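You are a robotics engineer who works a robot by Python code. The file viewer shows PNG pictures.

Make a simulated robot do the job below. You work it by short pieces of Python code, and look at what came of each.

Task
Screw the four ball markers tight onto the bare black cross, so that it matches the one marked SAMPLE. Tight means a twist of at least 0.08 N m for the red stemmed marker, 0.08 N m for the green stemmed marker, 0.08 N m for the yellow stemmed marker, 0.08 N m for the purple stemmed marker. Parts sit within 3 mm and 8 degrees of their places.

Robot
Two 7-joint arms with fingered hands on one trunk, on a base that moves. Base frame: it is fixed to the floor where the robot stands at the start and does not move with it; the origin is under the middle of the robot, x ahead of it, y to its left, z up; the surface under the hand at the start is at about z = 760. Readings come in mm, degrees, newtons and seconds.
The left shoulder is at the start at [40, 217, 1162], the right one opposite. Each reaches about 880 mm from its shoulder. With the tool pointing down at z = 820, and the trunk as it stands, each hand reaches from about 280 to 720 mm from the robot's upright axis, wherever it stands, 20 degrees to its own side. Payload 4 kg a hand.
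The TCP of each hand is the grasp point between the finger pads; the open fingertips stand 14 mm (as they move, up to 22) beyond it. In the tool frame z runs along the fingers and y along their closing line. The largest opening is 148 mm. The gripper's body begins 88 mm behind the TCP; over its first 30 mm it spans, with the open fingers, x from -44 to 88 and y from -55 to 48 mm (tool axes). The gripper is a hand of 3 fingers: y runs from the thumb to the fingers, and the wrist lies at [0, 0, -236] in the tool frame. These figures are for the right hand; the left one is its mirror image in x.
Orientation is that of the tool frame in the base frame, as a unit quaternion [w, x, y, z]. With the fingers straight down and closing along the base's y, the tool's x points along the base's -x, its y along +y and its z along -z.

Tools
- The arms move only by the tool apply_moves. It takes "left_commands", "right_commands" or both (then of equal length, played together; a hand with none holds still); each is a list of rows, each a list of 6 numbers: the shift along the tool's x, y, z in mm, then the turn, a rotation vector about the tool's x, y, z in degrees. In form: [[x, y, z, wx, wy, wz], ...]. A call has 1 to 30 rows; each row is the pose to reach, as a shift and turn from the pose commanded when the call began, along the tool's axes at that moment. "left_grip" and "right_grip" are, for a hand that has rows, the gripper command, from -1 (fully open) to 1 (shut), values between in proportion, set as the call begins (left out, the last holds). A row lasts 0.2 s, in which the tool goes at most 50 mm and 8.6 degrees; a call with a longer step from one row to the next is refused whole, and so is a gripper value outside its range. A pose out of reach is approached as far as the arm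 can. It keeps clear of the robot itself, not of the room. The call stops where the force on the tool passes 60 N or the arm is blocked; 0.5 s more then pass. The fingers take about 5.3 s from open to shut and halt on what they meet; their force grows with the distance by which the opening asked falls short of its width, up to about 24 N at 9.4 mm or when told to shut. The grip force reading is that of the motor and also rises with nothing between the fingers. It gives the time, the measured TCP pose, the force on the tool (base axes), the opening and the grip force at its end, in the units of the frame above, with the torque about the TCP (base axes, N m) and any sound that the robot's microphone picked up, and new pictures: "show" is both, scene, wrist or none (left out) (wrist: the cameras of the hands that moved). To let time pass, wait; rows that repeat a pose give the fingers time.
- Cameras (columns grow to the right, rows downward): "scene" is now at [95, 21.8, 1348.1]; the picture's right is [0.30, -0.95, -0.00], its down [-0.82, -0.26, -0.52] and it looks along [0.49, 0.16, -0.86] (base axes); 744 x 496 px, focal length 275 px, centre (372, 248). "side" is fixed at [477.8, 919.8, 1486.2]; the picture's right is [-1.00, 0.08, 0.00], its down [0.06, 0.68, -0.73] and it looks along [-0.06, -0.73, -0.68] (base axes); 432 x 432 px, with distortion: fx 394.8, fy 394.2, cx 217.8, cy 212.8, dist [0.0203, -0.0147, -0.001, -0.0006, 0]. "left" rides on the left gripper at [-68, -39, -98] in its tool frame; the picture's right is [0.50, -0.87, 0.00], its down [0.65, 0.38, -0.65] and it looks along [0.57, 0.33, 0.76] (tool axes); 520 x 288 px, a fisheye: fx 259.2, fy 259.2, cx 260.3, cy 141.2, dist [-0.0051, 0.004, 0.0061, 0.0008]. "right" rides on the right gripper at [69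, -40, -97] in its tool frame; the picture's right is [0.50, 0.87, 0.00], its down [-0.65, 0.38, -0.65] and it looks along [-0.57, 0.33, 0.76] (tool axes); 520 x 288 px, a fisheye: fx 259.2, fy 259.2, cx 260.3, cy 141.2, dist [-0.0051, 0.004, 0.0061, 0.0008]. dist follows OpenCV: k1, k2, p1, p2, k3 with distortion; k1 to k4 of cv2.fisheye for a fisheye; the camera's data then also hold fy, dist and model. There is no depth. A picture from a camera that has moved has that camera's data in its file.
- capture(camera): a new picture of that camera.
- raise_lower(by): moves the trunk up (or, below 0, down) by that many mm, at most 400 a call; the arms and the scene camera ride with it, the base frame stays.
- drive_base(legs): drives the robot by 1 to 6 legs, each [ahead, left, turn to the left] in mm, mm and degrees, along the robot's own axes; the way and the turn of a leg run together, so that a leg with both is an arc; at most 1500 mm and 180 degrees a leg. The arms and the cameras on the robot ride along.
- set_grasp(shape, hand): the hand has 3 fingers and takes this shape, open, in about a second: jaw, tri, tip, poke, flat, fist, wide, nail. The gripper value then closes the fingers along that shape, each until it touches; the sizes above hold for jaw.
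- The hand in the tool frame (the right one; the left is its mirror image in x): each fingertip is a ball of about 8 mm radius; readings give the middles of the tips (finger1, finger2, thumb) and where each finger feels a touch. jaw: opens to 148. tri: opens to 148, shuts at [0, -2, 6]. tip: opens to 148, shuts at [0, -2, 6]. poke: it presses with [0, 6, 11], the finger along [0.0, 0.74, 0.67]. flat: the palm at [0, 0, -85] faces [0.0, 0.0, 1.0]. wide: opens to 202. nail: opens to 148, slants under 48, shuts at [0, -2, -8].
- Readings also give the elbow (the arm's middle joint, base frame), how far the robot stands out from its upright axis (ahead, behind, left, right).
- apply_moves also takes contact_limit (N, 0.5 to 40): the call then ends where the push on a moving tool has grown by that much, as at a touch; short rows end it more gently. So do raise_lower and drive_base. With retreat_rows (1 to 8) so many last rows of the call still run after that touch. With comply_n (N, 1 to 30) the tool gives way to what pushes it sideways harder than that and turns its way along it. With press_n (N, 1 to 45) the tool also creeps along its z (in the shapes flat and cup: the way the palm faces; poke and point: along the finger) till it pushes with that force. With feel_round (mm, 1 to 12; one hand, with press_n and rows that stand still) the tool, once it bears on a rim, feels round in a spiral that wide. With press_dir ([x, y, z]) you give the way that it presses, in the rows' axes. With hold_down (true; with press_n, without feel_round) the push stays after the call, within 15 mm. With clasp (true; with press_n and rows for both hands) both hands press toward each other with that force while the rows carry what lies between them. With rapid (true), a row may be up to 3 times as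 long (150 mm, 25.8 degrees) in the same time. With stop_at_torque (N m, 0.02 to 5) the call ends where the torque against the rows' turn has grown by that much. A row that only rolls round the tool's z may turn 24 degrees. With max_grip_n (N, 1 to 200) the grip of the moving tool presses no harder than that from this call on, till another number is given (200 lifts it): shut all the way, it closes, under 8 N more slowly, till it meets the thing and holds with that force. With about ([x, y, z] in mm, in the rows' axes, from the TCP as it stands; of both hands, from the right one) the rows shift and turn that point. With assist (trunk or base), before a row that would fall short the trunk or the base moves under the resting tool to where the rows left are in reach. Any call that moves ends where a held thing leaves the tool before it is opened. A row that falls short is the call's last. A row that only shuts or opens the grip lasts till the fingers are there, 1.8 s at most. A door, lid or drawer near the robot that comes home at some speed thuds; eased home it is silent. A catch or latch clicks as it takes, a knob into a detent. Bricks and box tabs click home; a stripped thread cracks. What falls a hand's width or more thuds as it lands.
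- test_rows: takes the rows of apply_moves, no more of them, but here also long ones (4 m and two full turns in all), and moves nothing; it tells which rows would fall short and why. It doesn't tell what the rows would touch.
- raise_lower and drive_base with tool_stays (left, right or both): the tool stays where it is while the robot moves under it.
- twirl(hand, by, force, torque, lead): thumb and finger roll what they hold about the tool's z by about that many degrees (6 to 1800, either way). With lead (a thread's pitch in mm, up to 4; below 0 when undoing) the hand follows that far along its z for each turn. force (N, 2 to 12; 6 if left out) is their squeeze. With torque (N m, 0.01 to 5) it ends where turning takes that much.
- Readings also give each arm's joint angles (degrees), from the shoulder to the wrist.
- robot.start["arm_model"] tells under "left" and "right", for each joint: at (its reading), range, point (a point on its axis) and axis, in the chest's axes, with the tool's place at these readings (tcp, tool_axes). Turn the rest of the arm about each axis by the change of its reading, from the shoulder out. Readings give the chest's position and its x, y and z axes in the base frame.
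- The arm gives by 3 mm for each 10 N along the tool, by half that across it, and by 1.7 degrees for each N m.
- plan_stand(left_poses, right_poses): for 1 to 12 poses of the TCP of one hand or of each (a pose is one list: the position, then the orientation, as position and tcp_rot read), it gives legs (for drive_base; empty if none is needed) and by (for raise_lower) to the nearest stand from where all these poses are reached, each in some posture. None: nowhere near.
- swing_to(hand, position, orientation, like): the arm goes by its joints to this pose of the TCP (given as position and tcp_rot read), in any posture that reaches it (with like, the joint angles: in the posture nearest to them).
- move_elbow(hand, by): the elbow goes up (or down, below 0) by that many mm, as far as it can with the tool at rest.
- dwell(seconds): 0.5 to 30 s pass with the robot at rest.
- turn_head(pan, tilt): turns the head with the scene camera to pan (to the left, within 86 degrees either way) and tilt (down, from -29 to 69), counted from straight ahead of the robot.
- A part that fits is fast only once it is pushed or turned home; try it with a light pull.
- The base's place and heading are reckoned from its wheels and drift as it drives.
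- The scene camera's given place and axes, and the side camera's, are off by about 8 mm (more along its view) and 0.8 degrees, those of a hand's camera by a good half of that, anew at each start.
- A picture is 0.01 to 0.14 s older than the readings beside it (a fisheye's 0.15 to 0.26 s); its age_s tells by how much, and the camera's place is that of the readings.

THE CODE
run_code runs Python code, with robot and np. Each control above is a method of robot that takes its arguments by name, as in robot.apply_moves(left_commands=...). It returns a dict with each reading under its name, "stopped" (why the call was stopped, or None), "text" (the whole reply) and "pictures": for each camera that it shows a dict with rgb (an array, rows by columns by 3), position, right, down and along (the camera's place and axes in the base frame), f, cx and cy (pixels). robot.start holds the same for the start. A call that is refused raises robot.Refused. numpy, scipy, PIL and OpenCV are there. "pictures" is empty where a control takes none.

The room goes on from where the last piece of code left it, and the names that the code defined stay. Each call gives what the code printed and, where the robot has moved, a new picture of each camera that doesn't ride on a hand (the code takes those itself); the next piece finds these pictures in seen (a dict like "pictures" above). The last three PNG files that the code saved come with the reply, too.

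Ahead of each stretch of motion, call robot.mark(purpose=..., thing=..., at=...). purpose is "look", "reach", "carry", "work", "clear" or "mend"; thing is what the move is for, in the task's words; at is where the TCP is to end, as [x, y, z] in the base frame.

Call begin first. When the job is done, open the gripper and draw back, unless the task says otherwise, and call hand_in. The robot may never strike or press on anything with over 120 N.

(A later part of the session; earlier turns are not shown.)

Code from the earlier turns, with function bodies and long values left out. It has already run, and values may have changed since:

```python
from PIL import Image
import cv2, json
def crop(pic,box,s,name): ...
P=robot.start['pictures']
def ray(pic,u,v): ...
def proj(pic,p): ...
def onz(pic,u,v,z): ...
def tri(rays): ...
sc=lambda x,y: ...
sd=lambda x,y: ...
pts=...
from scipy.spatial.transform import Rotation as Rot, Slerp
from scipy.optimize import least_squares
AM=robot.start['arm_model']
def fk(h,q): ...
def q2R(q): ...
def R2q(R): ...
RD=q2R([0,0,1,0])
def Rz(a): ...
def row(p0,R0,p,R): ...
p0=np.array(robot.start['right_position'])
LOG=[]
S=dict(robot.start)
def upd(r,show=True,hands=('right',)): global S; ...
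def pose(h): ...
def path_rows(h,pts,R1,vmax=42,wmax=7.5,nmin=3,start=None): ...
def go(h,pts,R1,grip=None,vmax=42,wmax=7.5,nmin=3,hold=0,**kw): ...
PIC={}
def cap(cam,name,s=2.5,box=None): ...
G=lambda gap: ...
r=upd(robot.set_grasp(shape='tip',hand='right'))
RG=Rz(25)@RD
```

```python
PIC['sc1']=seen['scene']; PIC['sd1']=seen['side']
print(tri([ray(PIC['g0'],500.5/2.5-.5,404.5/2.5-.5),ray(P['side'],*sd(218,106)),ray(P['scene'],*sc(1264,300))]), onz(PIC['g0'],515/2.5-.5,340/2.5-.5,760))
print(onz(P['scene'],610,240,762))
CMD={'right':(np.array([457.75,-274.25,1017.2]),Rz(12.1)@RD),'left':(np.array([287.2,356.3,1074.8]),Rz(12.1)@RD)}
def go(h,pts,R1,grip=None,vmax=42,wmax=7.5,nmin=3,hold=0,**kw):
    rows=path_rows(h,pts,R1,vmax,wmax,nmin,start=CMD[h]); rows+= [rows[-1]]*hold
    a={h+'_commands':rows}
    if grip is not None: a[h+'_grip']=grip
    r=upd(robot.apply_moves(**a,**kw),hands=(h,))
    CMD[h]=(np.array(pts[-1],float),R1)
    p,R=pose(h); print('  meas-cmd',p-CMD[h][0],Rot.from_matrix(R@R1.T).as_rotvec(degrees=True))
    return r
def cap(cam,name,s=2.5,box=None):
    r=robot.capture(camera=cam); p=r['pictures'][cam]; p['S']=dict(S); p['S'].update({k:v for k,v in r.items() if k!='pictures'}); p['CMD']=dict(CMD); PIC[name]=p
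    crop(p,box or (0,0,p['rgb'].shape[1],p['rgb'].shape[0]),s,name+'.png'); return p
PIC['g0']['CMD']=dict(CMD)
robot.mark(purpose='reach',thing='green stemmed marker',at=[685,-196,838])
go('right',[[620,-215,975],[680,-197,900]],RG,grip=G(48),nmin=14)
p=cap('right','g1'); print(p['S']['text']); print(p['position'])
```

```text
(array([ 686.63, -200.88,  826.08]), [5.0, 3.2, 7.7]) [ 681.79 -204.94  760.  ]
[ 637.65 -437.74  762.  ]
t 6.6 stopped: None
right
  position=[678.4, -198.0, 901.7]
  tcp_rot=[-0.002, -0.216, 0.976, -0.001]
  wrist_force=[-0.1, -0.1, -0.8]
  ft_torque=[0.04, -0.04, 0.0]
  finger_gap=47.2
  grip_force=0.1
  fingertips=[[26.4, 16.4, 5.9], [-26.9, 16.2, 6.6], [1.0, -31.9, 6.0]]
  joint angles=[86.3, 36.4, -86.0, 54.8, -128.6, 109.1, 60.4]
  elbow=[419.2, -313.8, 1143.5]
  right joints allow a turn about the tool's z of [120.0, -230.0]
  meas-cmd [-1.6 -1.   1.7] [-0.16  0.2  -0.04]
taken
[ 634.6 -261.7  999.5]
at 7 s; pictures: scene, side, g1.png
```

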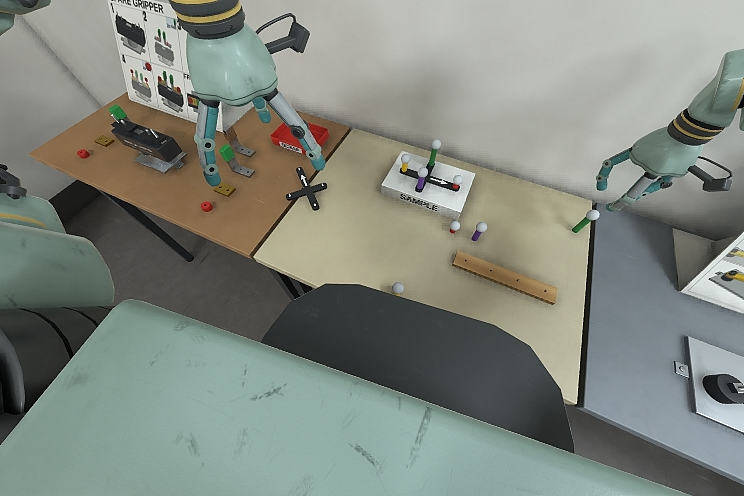

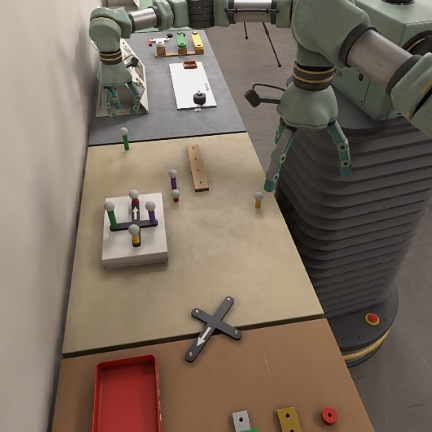

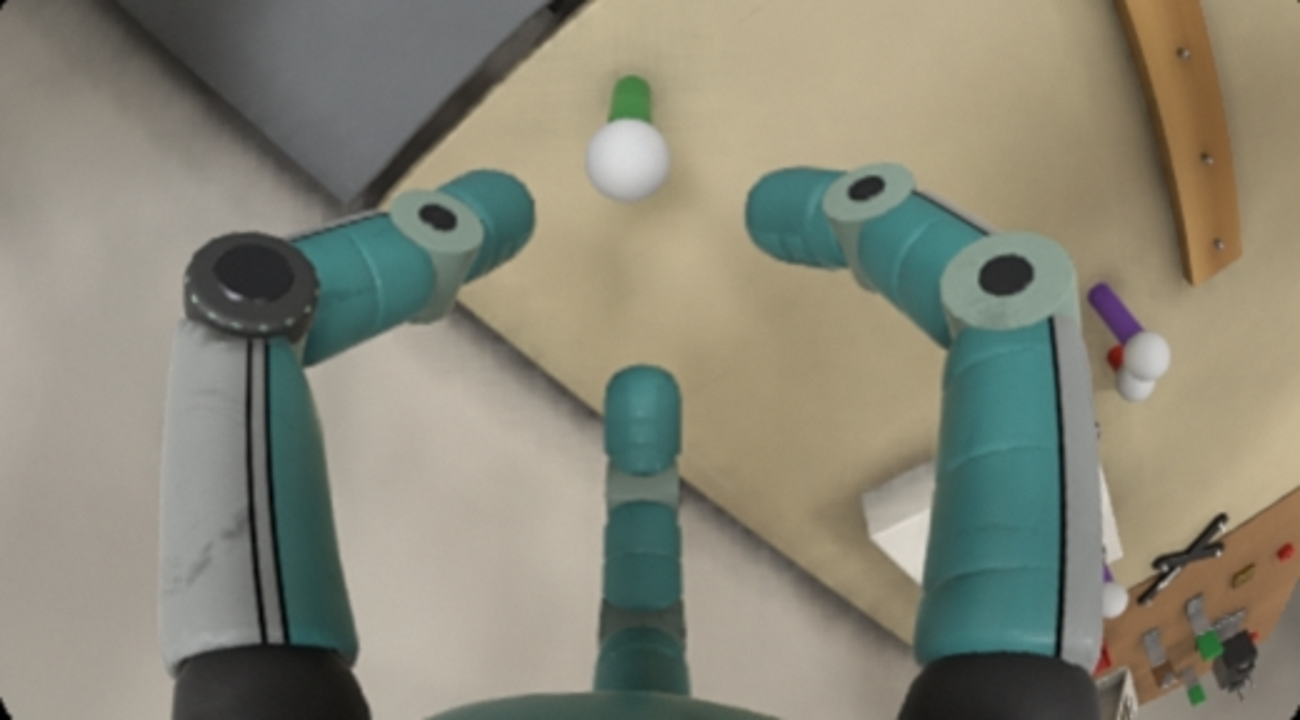

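```python
def fkw(h,s):
    p,R,_=fk(h,s[h+'_joint angles']); C=np.array(s['chest axes']).T
    return np.array(s['chest position'])+C@p, C@R
for n in ('s_right','g0','g1'):
    p=PIC[n]; s=p['S']; t=np.array(s['right_position']); R=q2R(s['right_tcp_rot']); tf,Rf=fkw('right',s)
    Rc=np.array([p['right'],p['down'],p['along']]).T
    print(n,R.T@(p['position']-t),Rf.T@(p['position']-tf),t-tf,s['chest position'],Rot.from_matrix(R.T@Rc).as_rotvec(degrees=True),Rot.from_matrix(Rf.T@Rc).as_rotvec(degrees=True))
    if 'CMD' in p: print('  cmd',p['CMD']['right'][1].T@(p['position']-p['CMD']['right'][0]))
for i in range(3):
    q=robot.capture(camera='right')['pictures']['right']; print(q['position'],q['along'],np.abs(q['rgb'].astype(int)-PIC['g1']['rgb']).mean())
for r in LOG: print(r['left_position'],r['left_tcp_rot'],r['chest position'],r['robot x, y, heading'],r['left_joint angles'],r['left_elbow'])
from scipy.ndimage import map_coordinates, gaussian_filter1d
def camray(pic,uv):
    uv=np.atleast_2d(np.array(uv,float))
    K=np.array([[pic['f'],0,pic['cx']],[0,pic.get('fy',pic['f']),pic['cy']],[0,0,1.]]); m=pic.get('model')
    if m=='fisheye': xy=cv2.fisheye.undistortPoints(uv[None],K,np.array(pic['dist'],float))[0]
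    else: xy=cv2.undistortPoints(uv[:,None],K,np.array(pic['dist'],float) if m else None)[:,0]
    d=np.c_[xy,np.ones(len(xy))]; return d/np.linalg.norm(d,axis=1)[:,None]
def fitball(pic,u,v,r,a0=0,a1=360,w=None):
    im=pic['rgb'].astype(float); w=w or max(2.5,r*.22)
    for it in range(3):
        E=[];W=[]
        for a in np.radians(np.linspace(a0,a1,60)):
            rr=np.arange(r-w,r+w,.1); xs=u+rr*np.cos(a); ys=v+rr*np.sin(a)
            pr=np.stack([map_coordinates(im[:,:,c],[ys,xs],order=1,mode='nearest') for c in range(3)],1)
            g=np.linalg.norm(gaussian_filter1d(pr,6,axis=0,order=1,mode='nearest'),axis=1); i=g.argmax()
            E.append((xs[i],ys[i])); W.append(g[i])
        E=np.array(E); W=np.minimum(1,np.array(W)/np.median(W))
        s=least_squares(lambda x:W*(np.hypot(E[:,0]-x[0],E[:,1]-x[1])-x[2]),[u,v,r],loss='cauchy',f_scale=.25); u,v,r=s.x; w=max(2,w*.7)
    D=camray(pic,E)
    s=least_squares(lambda x:W*(np.arccos(D@camray(pic,x[:2])[0])*pic['f']-x[2]),[u,v,r],loss='cauchy',f_scale=.25)
    return np.r_[s.x,np.median(np.abs(s.fun))]
z=lambda x,y,r,s=2.5:(x/s-.5,y/s-.5,r/s)
g0,g1=PIC['g0'],PIC['g1']
F={}
F['g1','green']=fitball(g1,*z(628,160,41)); F['g1','pur']=fitball(g1,*z(1147,356,23))
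F['g0','green']=fitball(g0,*z(500,404,18)); F['g0','pur']=fitball(g0,*z(880,419,16),150,390); F['g0','red']=fitball(g0,*z(915,421,14))
F['g1','th']=fitball(g1,*z(492,214,43),-110,55); F['g1','f1']=fitball(g1,*z(792,214,46),120,270); F['g1','f2']=fitball(g1,*z(643,403,38),180,360)
F['g0','th']=fitball(g0,*z(266,113,39),-130,30); F['g0','f1']=fitball(g0,*z(1017,110,40),150,310); F['g0','f2']=fitball(g0,*z(643,524,30),180,360)
for k,v in F.items(): print(k,v)
```

```text
s_right [ 70.2 -37.7 -99.5] [ 65.03 -39.67 -98.69] [ 5.05 -2.01 -0.9 ] [3.8, -0.2, 1160.0] [-36.97 -21.34  57.43] [-36.92 -21.28  57.48]
g0 [ 67.94 -38.9  -97.04] [ 65.75 -38.75 -95.74] [ 1.52  0.76 -1.57] [-3.2, 13.9, 1161.0] [-36.92 -21.53  57.43] [-36.87 -21.2   57.46]
  cmd [ 67.8  -39.82 -96.8 ]
g1 [ 67.01 -39.38 -97.47] [ 64.01 -41.03 -94.92] [ 3.01 -0.36 -2.81] [-4.4, 15.1, 1160.9] [-37.13 -21.31  57.41] [-37.02 -21.1   57.4 ]
  cmd [ 68.49 -39.45 -99.5 ]
[ 634.6 -261.7  999.5] [ 0.37  0.54 -0.76] 0.8168914707977208
[ 634.6 -261.7  999.5] [ 0.37  0.54 -0.76] 6.401003828347578
[ 634.6 -261.7  999.5] [ 0.37  0.54 -0.76] 7.301642628205128
[287.2, 356.3, 1074.6] [-0.001, -0.105, 0.994, -0.001] [-5.5, 14.6, 1162.0] [-9.3, 17.5, 12.0] [111.2, 59.1, -84.9, 125.8, -112.8, 127.9, -66.0] [114.2, 565.1, 1241.4]
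[288.2, 355.2, 1074.5] [-0.001, -0.105, 0.994, -0.001] [-3.2, 13.9, 1161.0] [-9.3, 17.5, 12.0] [111.2, 59.1, -84.9, 125.8, -112.8, 127.9, -66.0] [114.2, 565.1, 1241.4]
[287.4, 355.3, 1073.8] [-0.001, -0.105, 0.994, -0.001] [-4.4, 15.1, 1160.9] [-9.3, 17.5, 12.0] [111.3, 59.2, -84.8, 126.0, -112.7, 127.9, -65.9] [114.5, 566.5, 1244.1]
('g1', 'green') [250.9   62.77  15.57   0.12]
('g1', 'pur') [458.09 142.27   9.18   0.12]
('g0', 'green') [198.99 161.57   6.19   0.12]
('g0', 'pur') [351.62 167.21   6.37   0.15]
('g0', 'red') [365.39 168.3    5.5    0.15]
('g1', 'th') [195.08  86.09  18.56   0.12]
('g1', 'f1') [316.01  85.41  18.6    0.1 ]
('g1', 'f2') [256.69 160.61  15.63   0.21]
('g0', 'th') [104.08  46.9   17.56   0.07]
('g0', 'f1') [407.78  45.57  17.53   0.12]
('g0', 'f2') [256.83 209.54  12.35   0.1 ]
at 7 s; pictures: none, as the robot has not moved
```

```python
def nominal(h):
    sg=1 if h=='right' else -1; a=np.radians(40.87)
    e=np.array([sg*np.cos(np.radians(30)),-.5,0]); al=-np.sin(a)*e+np.array([0,0,np.cos(a)]); dn=-np.cos(a)*e-np.array([0,0,np.sin(a)])
    return np.array([sg*68.5,-39.5,-97.5]),np.array([np.cross(dn,al),dn,al]).T
def campose(n):
    p=PIC[n]; h=META[n][0]; Rc=Rot.from_matrix(np.array([p['right'],p['down'],p['along']]).T).as_matrix(); c=np.array(p['position'],float)
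    if h in('left','right'):
        tn,Rn=nominal(h); s=p['S']; Rs=[Rc@Rn.T,q2R(s[h+'_tcp_rot'])]
        R=Rot.from_matrix(Rs).mean().as_matrix(); t=(c-R@tn+np.array(s[h+'_position']))/2
        return t,R
    return c,Rc
META={'s_right':('right',0),'s_left':('left',0),'s_scene':('scene',0),'s_side':('side',0),'g0':('right',1),'g1':('right',1),'sc1':('scene',1)}
OBS={}; TIPS={}
def ob(n,k,u,v,r=None,sig=.5): OBS[n,k]=(camray(PIC[n],(u,v))[0],r,sig)
def obball(n,k,u,v,r,a0=0,a1=360,sig=.25):
    f=fitball(PIC[n],u,v,r,a0,a1); ob(n,k,f[0],f[1],f[2] if f[2]>5 else None,sig); return f
def obtips(n,gap,L):
    for k,a in zip(('th','f1','f2'),L):
        if a is None: continue
        f=fitball(PIC[n],*a); TIPS[n,k]=(camray(PIC[n],f[:2])[0],f[2],gap); print(n,k,f)
for k,(a,b) in pts.items():
    if 'foot' in k: continue
    if k!='yel': ob('s_scene',k,*sc(*a))
    ob('s_side',k,*sd(*b))
for (n,k),f in F.items():
    if k in('th','f1','f2'): TIPS[n,k]=(camray(PIC[n],f[:2])[0],f[2],147.6 if n=='g0' else 47.1)
    else: ob(n,k,f[0],f[1],f[2],.25)
zz=lambda x,y,s=2.5:(x/s-.5,y/s-.5)
ob('g1','h1',*zz(1219,244),sig=.8); ob('g0','h1',*zz(950,323),sig=.8); ob('g0','h4',*zz(776,173),sig=.8)
obball('g0','Sgreen',*z(871,629,12)); obball('s_right','yel',*z(973,259,10,2)); obball('s_left','yel',*z(736,14,15,2),-20,160,sig=.5)
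for k,uv in dict(st_arrow=(184,72),st_tail=(329,68),st_short=(260,22),st_long=(271,124)).items(): ob('s_left',k,*zz(*uv,2),sig=.7)
for k,uv in dict(green=(592.5,214.5),pur=(481,227),red=(455,226),yel=(397.5,287.5),Sgreen=(436.5,145)).items(): print(k,obball('sc1',k,*uv,5.3,sig=.4))
TD={'th':np.array([0,-1.,0]),'f1':np.array([.8660,.5,0]),'f2':np.array([-.8660,.5,0])}
PT={k:tri([ray(P['scene'],*sc(*a)),ray(P['side'],*sd(*b))])[0] for k,(a,b) in pts.items()}
EXTRA=[]
def rv(v): return cv2.Rodrigues(np.radians(np.array(v,float)))[0]
def BA(cur,verbose=True):
    global SOL,CP
    names=sorted({k for _,k in OBS}); pics=sorted({n for n,_ in OBS}|{n for n,_ in TIPS}); CP={n:campose(n) for n in pics}
    V={}
    for c in('left','right','scene','side'): V['m',c]=(np.zeros(6),np.array([3,3,4,.35,.35,.35])*(1 if c in('left','right') else 2))
    for st in {META[n][1] for n in pics}: V['st',st]=(np.zeros(3),np.array([8,8,1.]) if st!=cur else np.array([1e-3]*3))
    for n in pics: V['p',n]=(np.zeros(6),np.array([.5,.5,.5,.08,.08,.08])*(1 if META[n][0] in('left','right') else 1.5))
    for k in names: V['x',k]=(PT[k].copy(),np.full(3,200.))
    for g in {v[2] for v in TIPS.values()}: V['o',g]=(np.zeros(2),np.array([.6,.6]))
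    V['r']=(np.array([11,8.9,0]),np.array([3,1,.15]))
    idx={};i=0
    for k,v in V.items(): idx[k]=slice(i,i+len(v[0])); i+=len(v[0])
    x0=np.concatenate([v[0] for v in V.values()]); sg=np.concatenate([v[1] for v in V.values()])
    def res(x,lab=False):
        X={k:x[s] for k,s in idx.items()}; out=[];L=[]; C={n:realcam(n,X) for n in pics}
        for (n,k),(d,r,s) in OBS.items():
            c,R=C[n]; q=R.T@(X['x',k]-c); D=np.linalg.norm(q); f=PIC[n]['f']; e=(q/D-d)*f/s
            if r: e=np.r_[e,(np.arcsin(X['r'][0]/D)*f+X['r'][2]-r)/(.15 if META[n][0] in('left','right') else .6)]
            out.append(e);L.append((n,k))
        for (n,k),(d,r,g) in TIPS.items():
            h=META[n][0]; c,R=mount(h,X); t=TD[k]*[1 if h=='right' else -1,1,1]*(g/2+8+X['o',g][0])+[0,0,6+X['o',g][1]]
            q=R.T@(t-c); D=np.linalg.norm(q); out.append(np.r_[(q/D-d)*259.2/.6,(np.arcsin(X['r'][1]/D)*259.2-r)/.6]);L.append((n,k))
        for j,fn in enumerate(EXTRA): out.append(np.atleast_1d(fn(X)));L.append(('extra',j))
        if lab: return list(zip(L,out))
        return np.concatenate(out+[(x-x0)/sg])
    s=least_squares(res,x0,loss='soft_l1',f_scale=2,x_scale=np.minimum(sg,1)); SOL={k:s.x[v] for k,v in idx.items()}
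    sd_=np.sqrt(np.diag(np.linalg.inv(s.jac.T@s.jac)))
    for k in names: PT[k]=SOL['x',k].copy()
    if verbose:
        for k in V:
            if k[0]!='p': print(k,SOL[k],'+-',sd_[idx[k]])
    for l,e in res(s.x,True):
        if np.abs(e).max()>2: print('  big',l,e)
    print('cost',s.cost,len(s.fun)-len(x0))
def mount(h,X=None):
    X=X or SOL; tn,Rn=nominal(h); m=X['m',h]; return tn+Rn@m[:3],Rn@rv(m[3:])
def toolpose(n,X=None):
    X=X or SOL; t,R=CP[n] if n in CP else campose(n); e=X.get(('p',n),np.zeros(6)); t=t+e[:3]; R=rv(e[3:])@R
    st=X.get(('st',META[n][1]),np.zeros(3)); Q=rv([0,0,st[2]]); return Q@t+[st[0],st[1],0],Q@R
def realcam(n,X=None):
    X=X or SOL; t,R=toolpose(n,X); h=META[n][0]
    if h in('left','right'): c,Q=mount(h,X)
    else: c,Q=X['m',h][:3],rv(X['m',h][3:])
    return t+R@c,R@Q
BA(1)
t,R=toolpose('g1'); print(t,R.T@(PT['green']-t),mount('right'))
```

```text
green [591.84 214.24   4.09   0.04]
pur [480.64 226.23   4.72   0.09]
red [454.46 225.15   4.39   0.08]
yel [397.56 286.67   5.53   0.16]
Sgreen [435.94 144.05   3.83   0.07]
('m', 'left') [ 0.79 -1.53 -2.85  0.17  0.   -0.05] +- [2.45 2.32 2.61 0.31 0.28 0.26]
('m', 'right') [1.31 5.81 2.73 0.17 0.39 0.16] +- [0.47 0.5  0.97 0.17 0.17 0.13]
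('m', 'scene') [-4.01  1.77  4.36 -0.74  0.19 -0.23] +- [3.38 4.25 2.83 0.37 0.27 0.21]
('m', 'side') [ 0.89 -1.93  0.15 -0.17 -0.03  0.11] +- [4.41 4.73 5.09 0.26 0.27 0.35]
('st', 0) [ 0.81 -1.88  0.12] +- [1.49 2.54 0.25]
('st', 1) [-0.  0. -0.] +- [0. 0. 0.]
('x', 'Sgreen') [673.72 207.81 868.58] +- [1.41 1.9  1.91]
('x', 'Spur') [580.55 199.98 853.51] +- [1.79 2.09 2.22]
('x', 'Sred') [629.8  119.49 826.47] +- [1.79 2.01 2.34]
('x', 'Syel') [617.41 264.21 841.  ] +- [1.95 2.28 2.37]
('x', 'green') [ 684.16 -197.43  824.35] +- [0.84 0.86 1.95]
('x', 'h1') [452.11  17.39 773.38] +- [1.32 1.59 1.84]
('x', 'h4') [ 467.49 -162.28  773.71] +- [1.25 1.37 2.28]
('x', 'pur') [531.02  19.03 811.33] +- [0.96 1.31 1.49]
('x', 'red') [524.65  75.56 783.95] +- [1.17 1.55 1.79]
('x', 'st_arrow') [499.05 541.26 768.12] +- [2.72 3.01 3.01]
('x', 'st_long') [405.91 503.3  768.48] +- [2.65 2.88 2.91]
('x', 'st_short') [482.19 447.07 768.79] +- [2.42 2.66 2.79]
('x', 'st_tail') [412.95 423.13 769.15] +- [2.39 2.59 2.73]
('x', 'yel') [301.81 122.07 798.43] +- [1.63 1.9  2.08]
('o', 147.6) [-0.19 -0.14] +- [0.57 0.47]
('o', 47.1) [0.97 0.2 ] +- [0.3  0.48]
r [11.61  8.85  0.02] +- [0.2  0.14 0.13]
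  big ('g1', 'pur') [-0.01 -0.44  0.01 -3.86]
  big ('g0', 'green') [ 0.18 -0.38  0.08  6.25]
  big ('s_left', 'yel') [ 0.27 -0.08 -0.19 -3.6 ]
cost 28.119859893073603 172
[ 679.14 -197.63  901.65] [-4.96 -1.91 77.29] (array([ 63.81, -35.28, -99.24]), array([[ 0.5 , -0.66, -0.56],
       [ 0.86,  0.38,  0.33],
       [-0.01, -0.65,  0.76]]))
at 7 s; pictures: none, as the robot has not moved
```

```python
def rp(n):
    c,R=realcam(n); p=dict(PIC[n]); p.update(position=c,right=R[:,0],down=R[:,1],along=R[:,2]); return p
def tp(n):
    c,R=mount(META[n][0]); p=dict(PIC[n]); p.update(position=c,right=R[:,0],down=R[:,1],along=R[:,2]); return p
def sphere_outline(p,c,r):
    d=np.array(c,float)-p['position']; D=np.linalg.norm(d); d/=D; a=np.cross(d,[.3,.5,.1]); a/=np.linalg.norm(a); b=np.cross(d,a); th=np.linspace(0,2*np.pi,40)[:,None]
    al=np.arcsin(r/D); return p['position']+D*(np.cos(al)*d+np.sin(al)*(np.cos(th)*a+np.sin(th)*b))
def ring(c,r):
    th=np.linspace(0,2*np.pi,30); return np.array(c,float)+np.c_[r*np.cos(th),r*np.sin(th),0*th]
def over(p,ctr,half,s,curves=(),gamma=1):
    u,v=[int(round(x)) for x in ctr]; box=(u-half,v-half,u+half,v+half)
    im=np.array(Image.fromarray(np.uint8(255*(p['rgb']/255.)**gamma)).crop(box).resize((2*half*s,)*2,Image.BICUBIC))
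    for c in curves:
        for q in np.atleast_2d(proj(p,c)): cv2.circle(im,(int(round((q[0]+.5-box[0])*s-.5)),int(round((q[1]+.5-box[1])*s-.5))),1,(255,0,0),-1)
    print('box',box[:2],'s',s); return im
def sv(L,name): Image.fromarray(np.hstack(L)).save(name)
L=[]
for n,k,hf,s in (('g1','green',48,5),('g1','pur',24,10),('g0','green',24,10)):
    p=rp(n); L.append(over(p,proj(p,PT[k]),hf,s,[sphere_outline(p,PT[k],11.6),ring([*PT[k][:2],760],6)]))
sv(L,'a.png')
```

```text
box (203, 15) s 5
box (434, 118) s 10
box (175, 137) s 10
at 7 s; pictures: a.png
```

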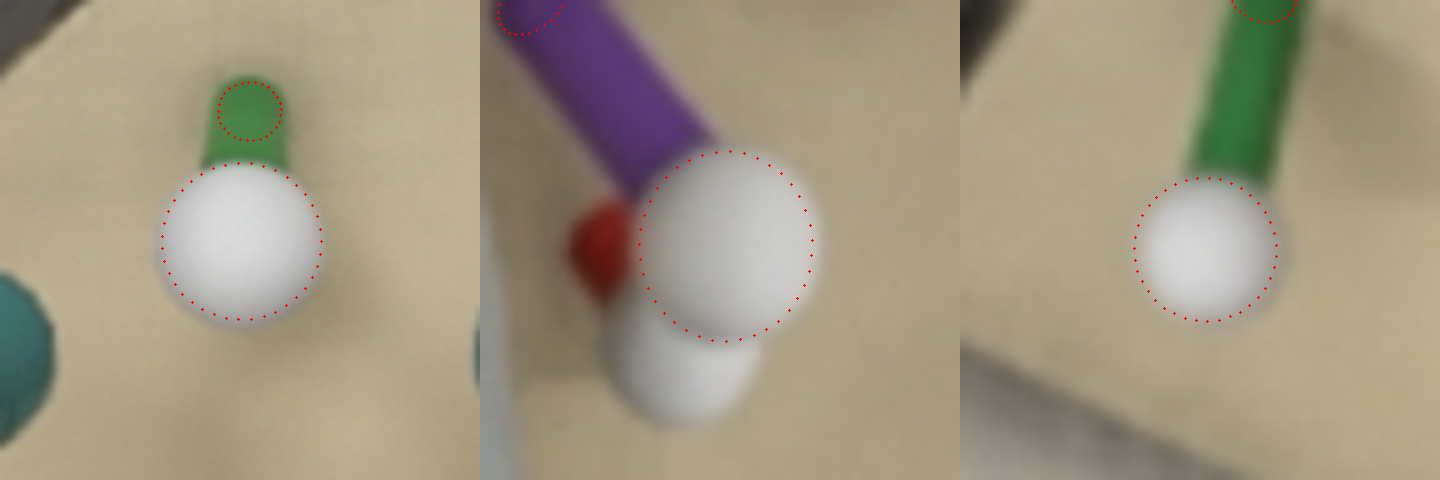

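```python
def fitball(pic,u,v,r,a0=0,a1=360,w=None,chroma=False):
    im=pic['rgb'].astype(float); w=w or max(2.5,r*.22)
    if chroma: im=im-im.mean(2,keepdims=True)
    for it in range(3):
        E=[];W=[]
        for a in np.radians(np.linspace(a0,a1,60) if np.isscalar(a0) else np.concatenate([np.arange(p,q,4) for p,q in a0])):
            rr=np.arange(r-w,r+w,.1); xs=u+rr*np.cos(a); ys=v+rr*np.sin(a)
            pr=np.stack([map_coordinates(im[:,:,c],[ys,xs],order=1,mode='nearest') for c in range(3)],1)
            g=np.linalg.norm(gaussian_filter1d(pr,6,axis=0,order=1,mode='nearest'),axis=1); i=g.argmax()
            E.append((xs[i],ys[i])); W.append(g[i])
        E=np.array(E); W=np.minimum(1,np.array(W)/np.median(W))
        s=least_squares(lambda x:W*(np.hypot(E[:,0]-x[0],E[:,1]-x[1])-x[2]),[u,v,r],loss='cauchy',f_scale=.25); u,v,r=s.x; w=max(2,w*.7)
    D=camray(pic,E)
    s=least_squares(lambda x:W*(np.arccos(D@camray(pic,x[:2])[0])*pic['f']-x[2]),[u,v,r],loss='cauchy',f_scale=.25)
    return np.r_[s.x,np.median(np.abs(s.fun))]
def obball(n,k,u,v,r,a0=0,a1=360,sig=.25):
    f=fitball(PIC[n],u,v,r,a0,a1,chroma=True); ob(n,k,f[0],f[1],f[2] if f[2]>12 else None,sig); print(n,k,f); return f
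for key,(d,r,s) in list(OBS.items()): OBS[key]=(d,None,max(s,.4))
obball('g1','green',251,62.8,17); obball('g0','green',199,161.5,7.7)
BA(1,False); print(SOL['r'],SOL['m','right'])
t,R=toolpose('g1'); print(PT['green'],t,R.T@(PT['green']-t))
d=PT['green']+[0,0,6.5]-t; print(d)
assert np.linalg.norm(d-[5,0,-71])<4
go('right',[CMD['right'][0]+d*[1,1,.5],CMD['right'][0]+d],RG,grip=G(37),vmax=20)
cap('right','g2')
```

```text
g1 green [250.56  63.65  16.79   0.08]
g0 green [199.67 161.43   7.42   0.11]
cost 8.630830769774487 166
[12.46  8.85  0.  ] [1.74 5.65 2.73 0.1  0.22 0.11]
[ 684.82 -196.96  824.3 ] [ 679.06 -197.57  901.6 ] [-5.81 -1.87 77.27]
[  5.76   0.61 -70.8 ]
t 8.0 stopped: None
right
  position=[684.4, -196.3, 831.2]
  tcp_rot=[-0.002, -0.216, 0.976, 0.0]
  wrist_force=[0.0, 0.5, 0.0]
  ft_torque=[0.01, -0.03, -0.03]
  finger_gap=36.1
  grip_force=0.1
  fingertips=[[22.4, 13.4, 5.4], [-23.1, 13.5, 5.6], [0.0, -25.9, 6.6]]
  joint angles=[79.0, 33.2, -84.2, 48.1, -127.9, 100.9, 60.8]
  elbow=[421.9, -291.8, 1102.1]
  right joints allow a turn about the tool's z of [120.0, -230.0]
  meas-cmd [-1.36  0.09  2.  ] [-0.05  0.22 -0.04]
at 8 s; pictures: scene, side, g2.png
```

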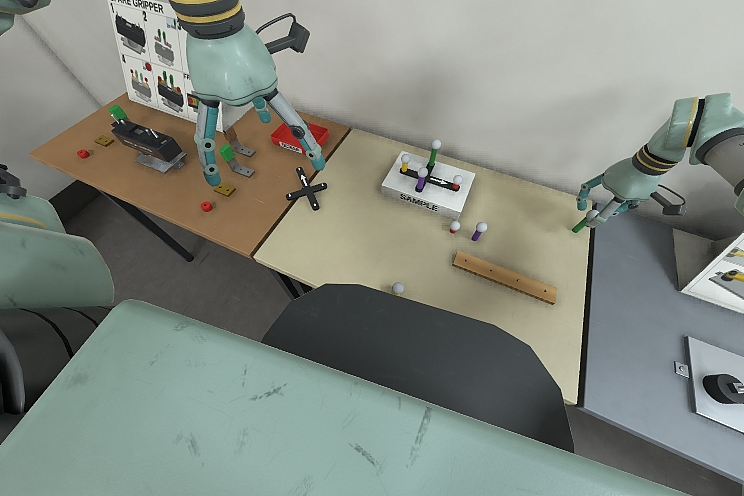

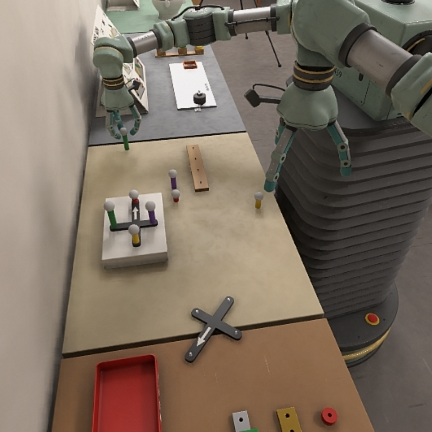

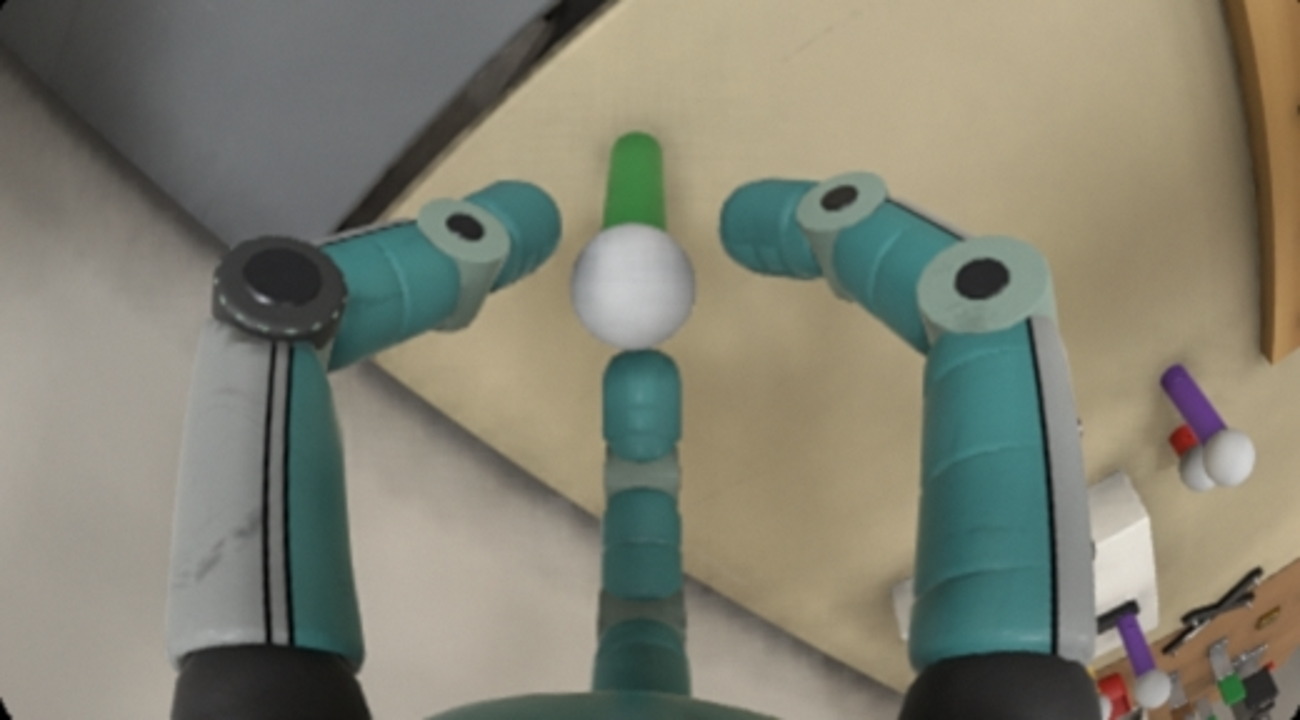

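```python
META['g2']=('right',1)
obball('g2','green',*z(633,286,62),[(-55,65),(110,235)])
obball('g2','pur',*z(1230,457,27),-90,90,sig=.8)
obtips('g2',36.1,[(*z(517,225,44),-110,55),(*z(766,225,46),110,270),(*z(642,388,38),180,360)])
BA(1,False); print(SOL['r'],SOL['m','right'],[(k,v) for k,v in SOL.items() if k[0]=='o'])
t,R=toolpose('g2'); print(PT['green'],t,R.T@(PT['green']-t))
p=rp('g2')
sv([over(p,(256,110),80,6,[sphere_outline(p,PT['green'],12.5),ring([*PT['green'][:2],760],7)]+[sphere_outline(p,t+R@(TD[k]*26.05+[0,0,6]),8.85) for k in TD])],'a.png')
```

```text
g2 green [252.67 114.26  25.12   0.08]
g2 pur [491.01 182.61  10.11   0.06]
g2 th [205.61  90.25  18.4    0.11]
g2 f1 [305.57  90.06  18.51   0.14]
g2 f2 [256.29 154.24  16.09   0.19]
cost 12.595014365180852 185
[12.37  8.81  0.01] [ 1.88  5.41  3.08 -0.02  0.16  0.07] [(('o', 147.6), array([-0.45, -0.21])), (('o', 36.1), array([1.03, 0.16])), (('o', 47.1), array([0.87, 0.1 ]))]
[ 685.28 -196.84  825.28] [ 684.05 -196.09  831.27] [-0.84 -1.19  5.98]
box (176, 30) s 6
at 8 s; pictures: a.png
```

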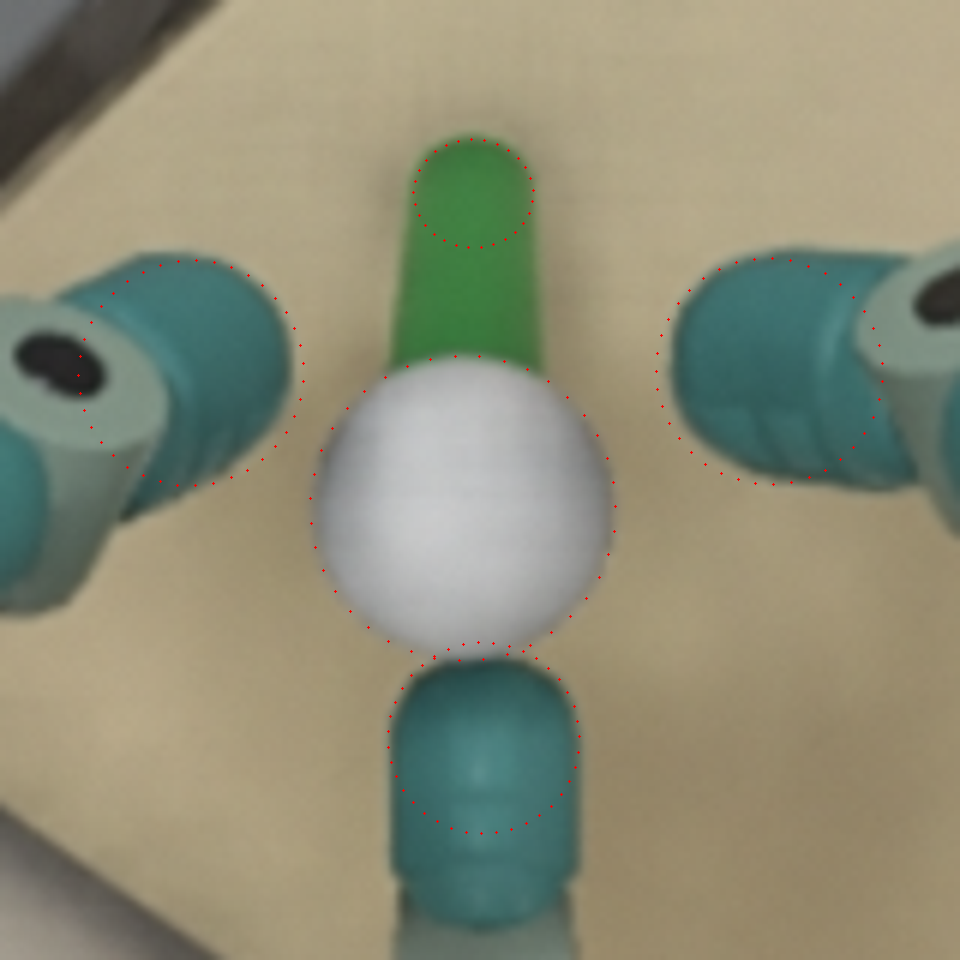

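```python
go('right',[CMD['right'][0]+[1.2,-.75,0]],RG,grip=1,nmin=1,hold=4,max_grip_n=12)
p=cap('right','g3'); META['g3']=('right',1)
def cyl(foot,ball,r=7):
    foot=np.array(foot,float);ball=np.array(ball,float)
    return [ring(foot,r),ring(foot+(ball-foot)*.5,r)]
p=tp('g3'); sv([over(p,(256,110),80,6,[sphere_outline(p,[0,0,6],12.5)]+cyl([0,0,71.3],[0,0,6]))],'a.png')
```

```text
t 9.5 stopped: None
right
  position=[685.4, -195.7, 828.9]
  tcp_rot=[-0.002, -0.216, 0.976, -0.001]
  wrist_force=[0.1, 0.3, -0.4]
  ft_torque=[0.02, -0.02, -0.01]
  finger_gap=20.2
  grip_force=11.9
  fingertips=[[16.0, 8.8, 6.3], [-15.0, 8.9, 5.3], [-0.3, -16.3, 5.1]]
  joint angles=[79.0, 33.1, -84.2, 47.6, -127.8, 100.8, 60.4]
  elbow=[423.2, -291.8, 1104.9]
  left_mean force [-0.11, 0.05, -0.21]
  right_mean force [0.19, 0.02, 0.3]
  right_touch [[10.9, 6.9, 3.4], [-10.7, 7.1, 3.6], [0.3, -9.4, 4.7]]
  right joints allow a turn about the tool's z of [120.0, -230.0]
  meas-cmd [-1.56  1.44 -0.3 ] [-0.16  0.2  -0.04]
box (176, 30) s 6
at 10 s; pictures: scene, side, g3.png, a.png
```

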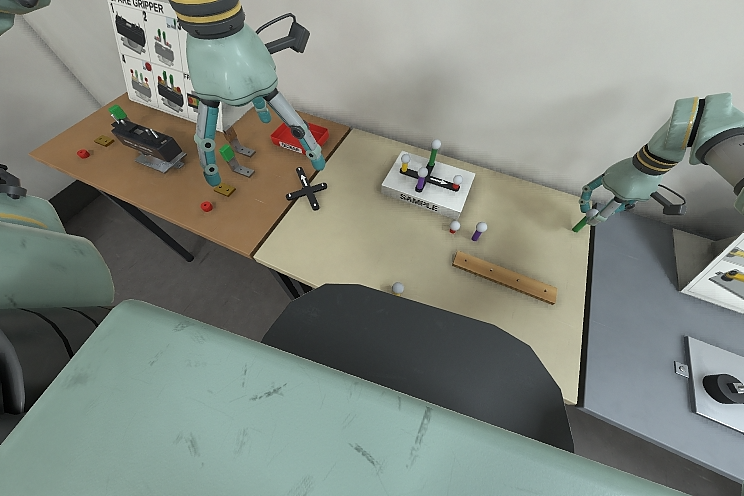

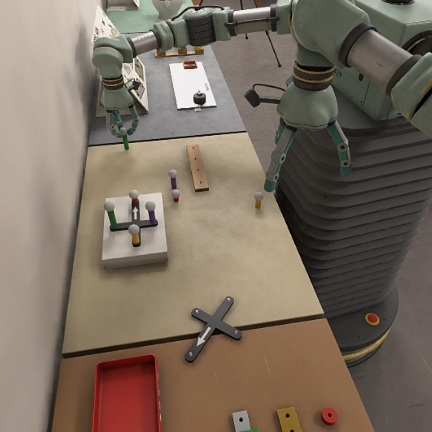

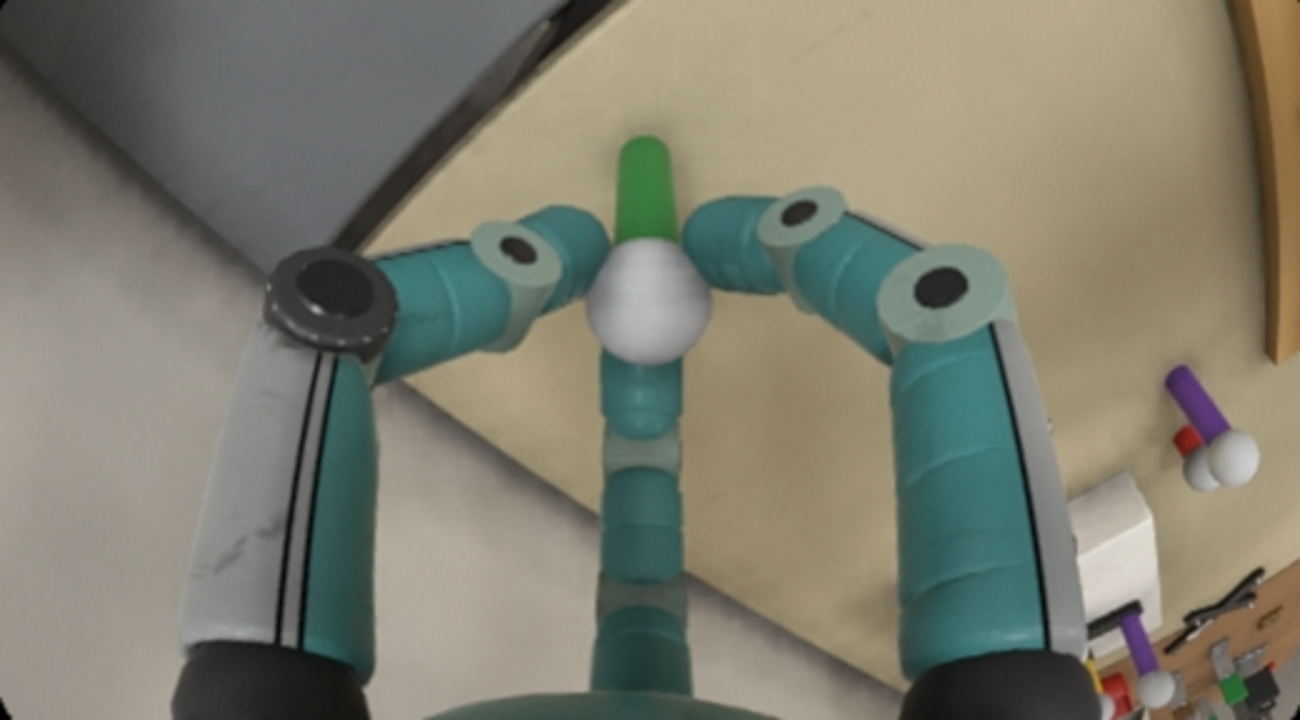

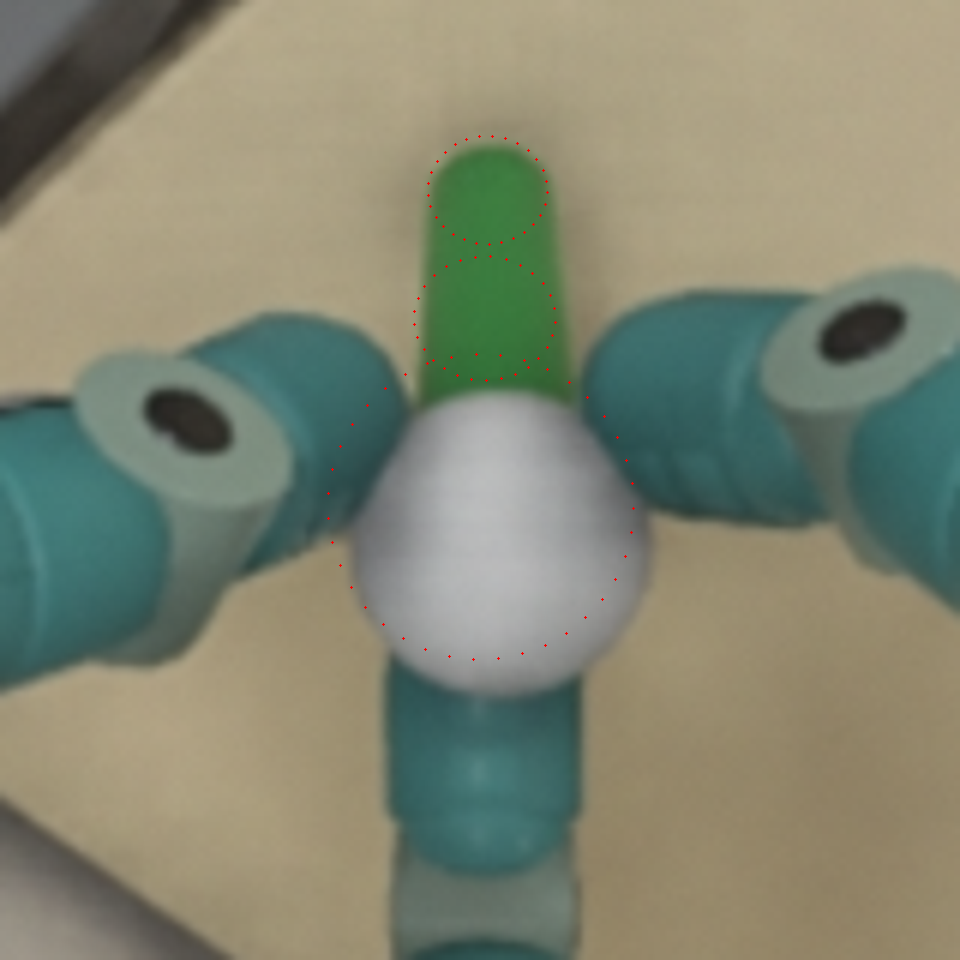

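```python
for n,uvs in (('g3',[(335,286),(517,250),(280,690)]),('g1',[(254,273),(437,217),(270,700)])):
    p=tp(n)
    for uv,xx in zip(uvs,(10,9,0)):
        o,d=ray(p,*zz(*uv)); print(n,o+d*(xx-o[0])/d[0])
RC=Rz(75)@RD
robot.mark(purpose='carry',thing='green stemmed marker',at=[406,503,842])
c=CMD['right'][0]
rows=path_rows('right',[c+[-3,2,85],[600,-110,930],[465,40,925]],RC,start=CMD['right'],nmin=12)
print(np.array(rows)[:4]); print(robot.test_rows(right_commands=rows)['text'])
go('right',[c+[-3,2,85],[600,-110,930],[465,40,925]],RC,nmin=12)
p=cap('right','g4'); META['g4']=('right',1)
```

```text
g3 [ 10.   -47.46 -39.22]
g3 [  9.   -26.72 -14.25]
g3 [  0.   -37.23 -83.13]
g1 [ 10.   -57.1  -42.82]
g1 [  9.   -40.18 -14.91]
g1 [  0.   -37.89 -84.42]
[[  0.17   0.28  -7.69   0.     0.    -0.98]
 [  0.68   1.12 -30.78   0.     0.    -3.93]
 [  4.03   9.62 -67.66   0.     0.    -8.85]
 [ 15.17  40.45 -88.97   0.     0.   -13.96]]
every row is in reach
right fingertips at the last pose, as now bent (base frame): [[451.0, 26.0, 920.0], [459.0, 56.0, 921.0], [479.0, 35.0, 921.0]]
t 13.4 stopped: None
right
  position=[464.0, 39.4, 925.7]
  tcp_rot=[-0.002, -0.607, 0.795, -0.001]
  wrist_force=[-0.4, -0.5, -1.2]
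  ft_torque=[-0.04, 0.02, -0.02]
  finger_gap=20.0
  grip_force=11.8
  fingertips=[[16.0, 8.8, 6.3], [-16.3, 9.7, 4.8], [-0.6, -15.2, 4.7]]
  joint angles=[88.2, 24.7, -87.1, 104.2, -128.2, 113.2, 69.5]
  elbow=[439.9, -238.0, 1152.1]
  right_touch [[10.8, 7.3, 3.5], [-11.5, 6.4, 3.6], [0.5, -9.8, 3.5]]
  right joints allow a turn about the tool's z of [130.0, -250.0]
  meas-cmd [-1.  -0.6  0.7] [-0.23  0.11 -0.27]
at 13 s; pictures: scene, side, g4.png
```

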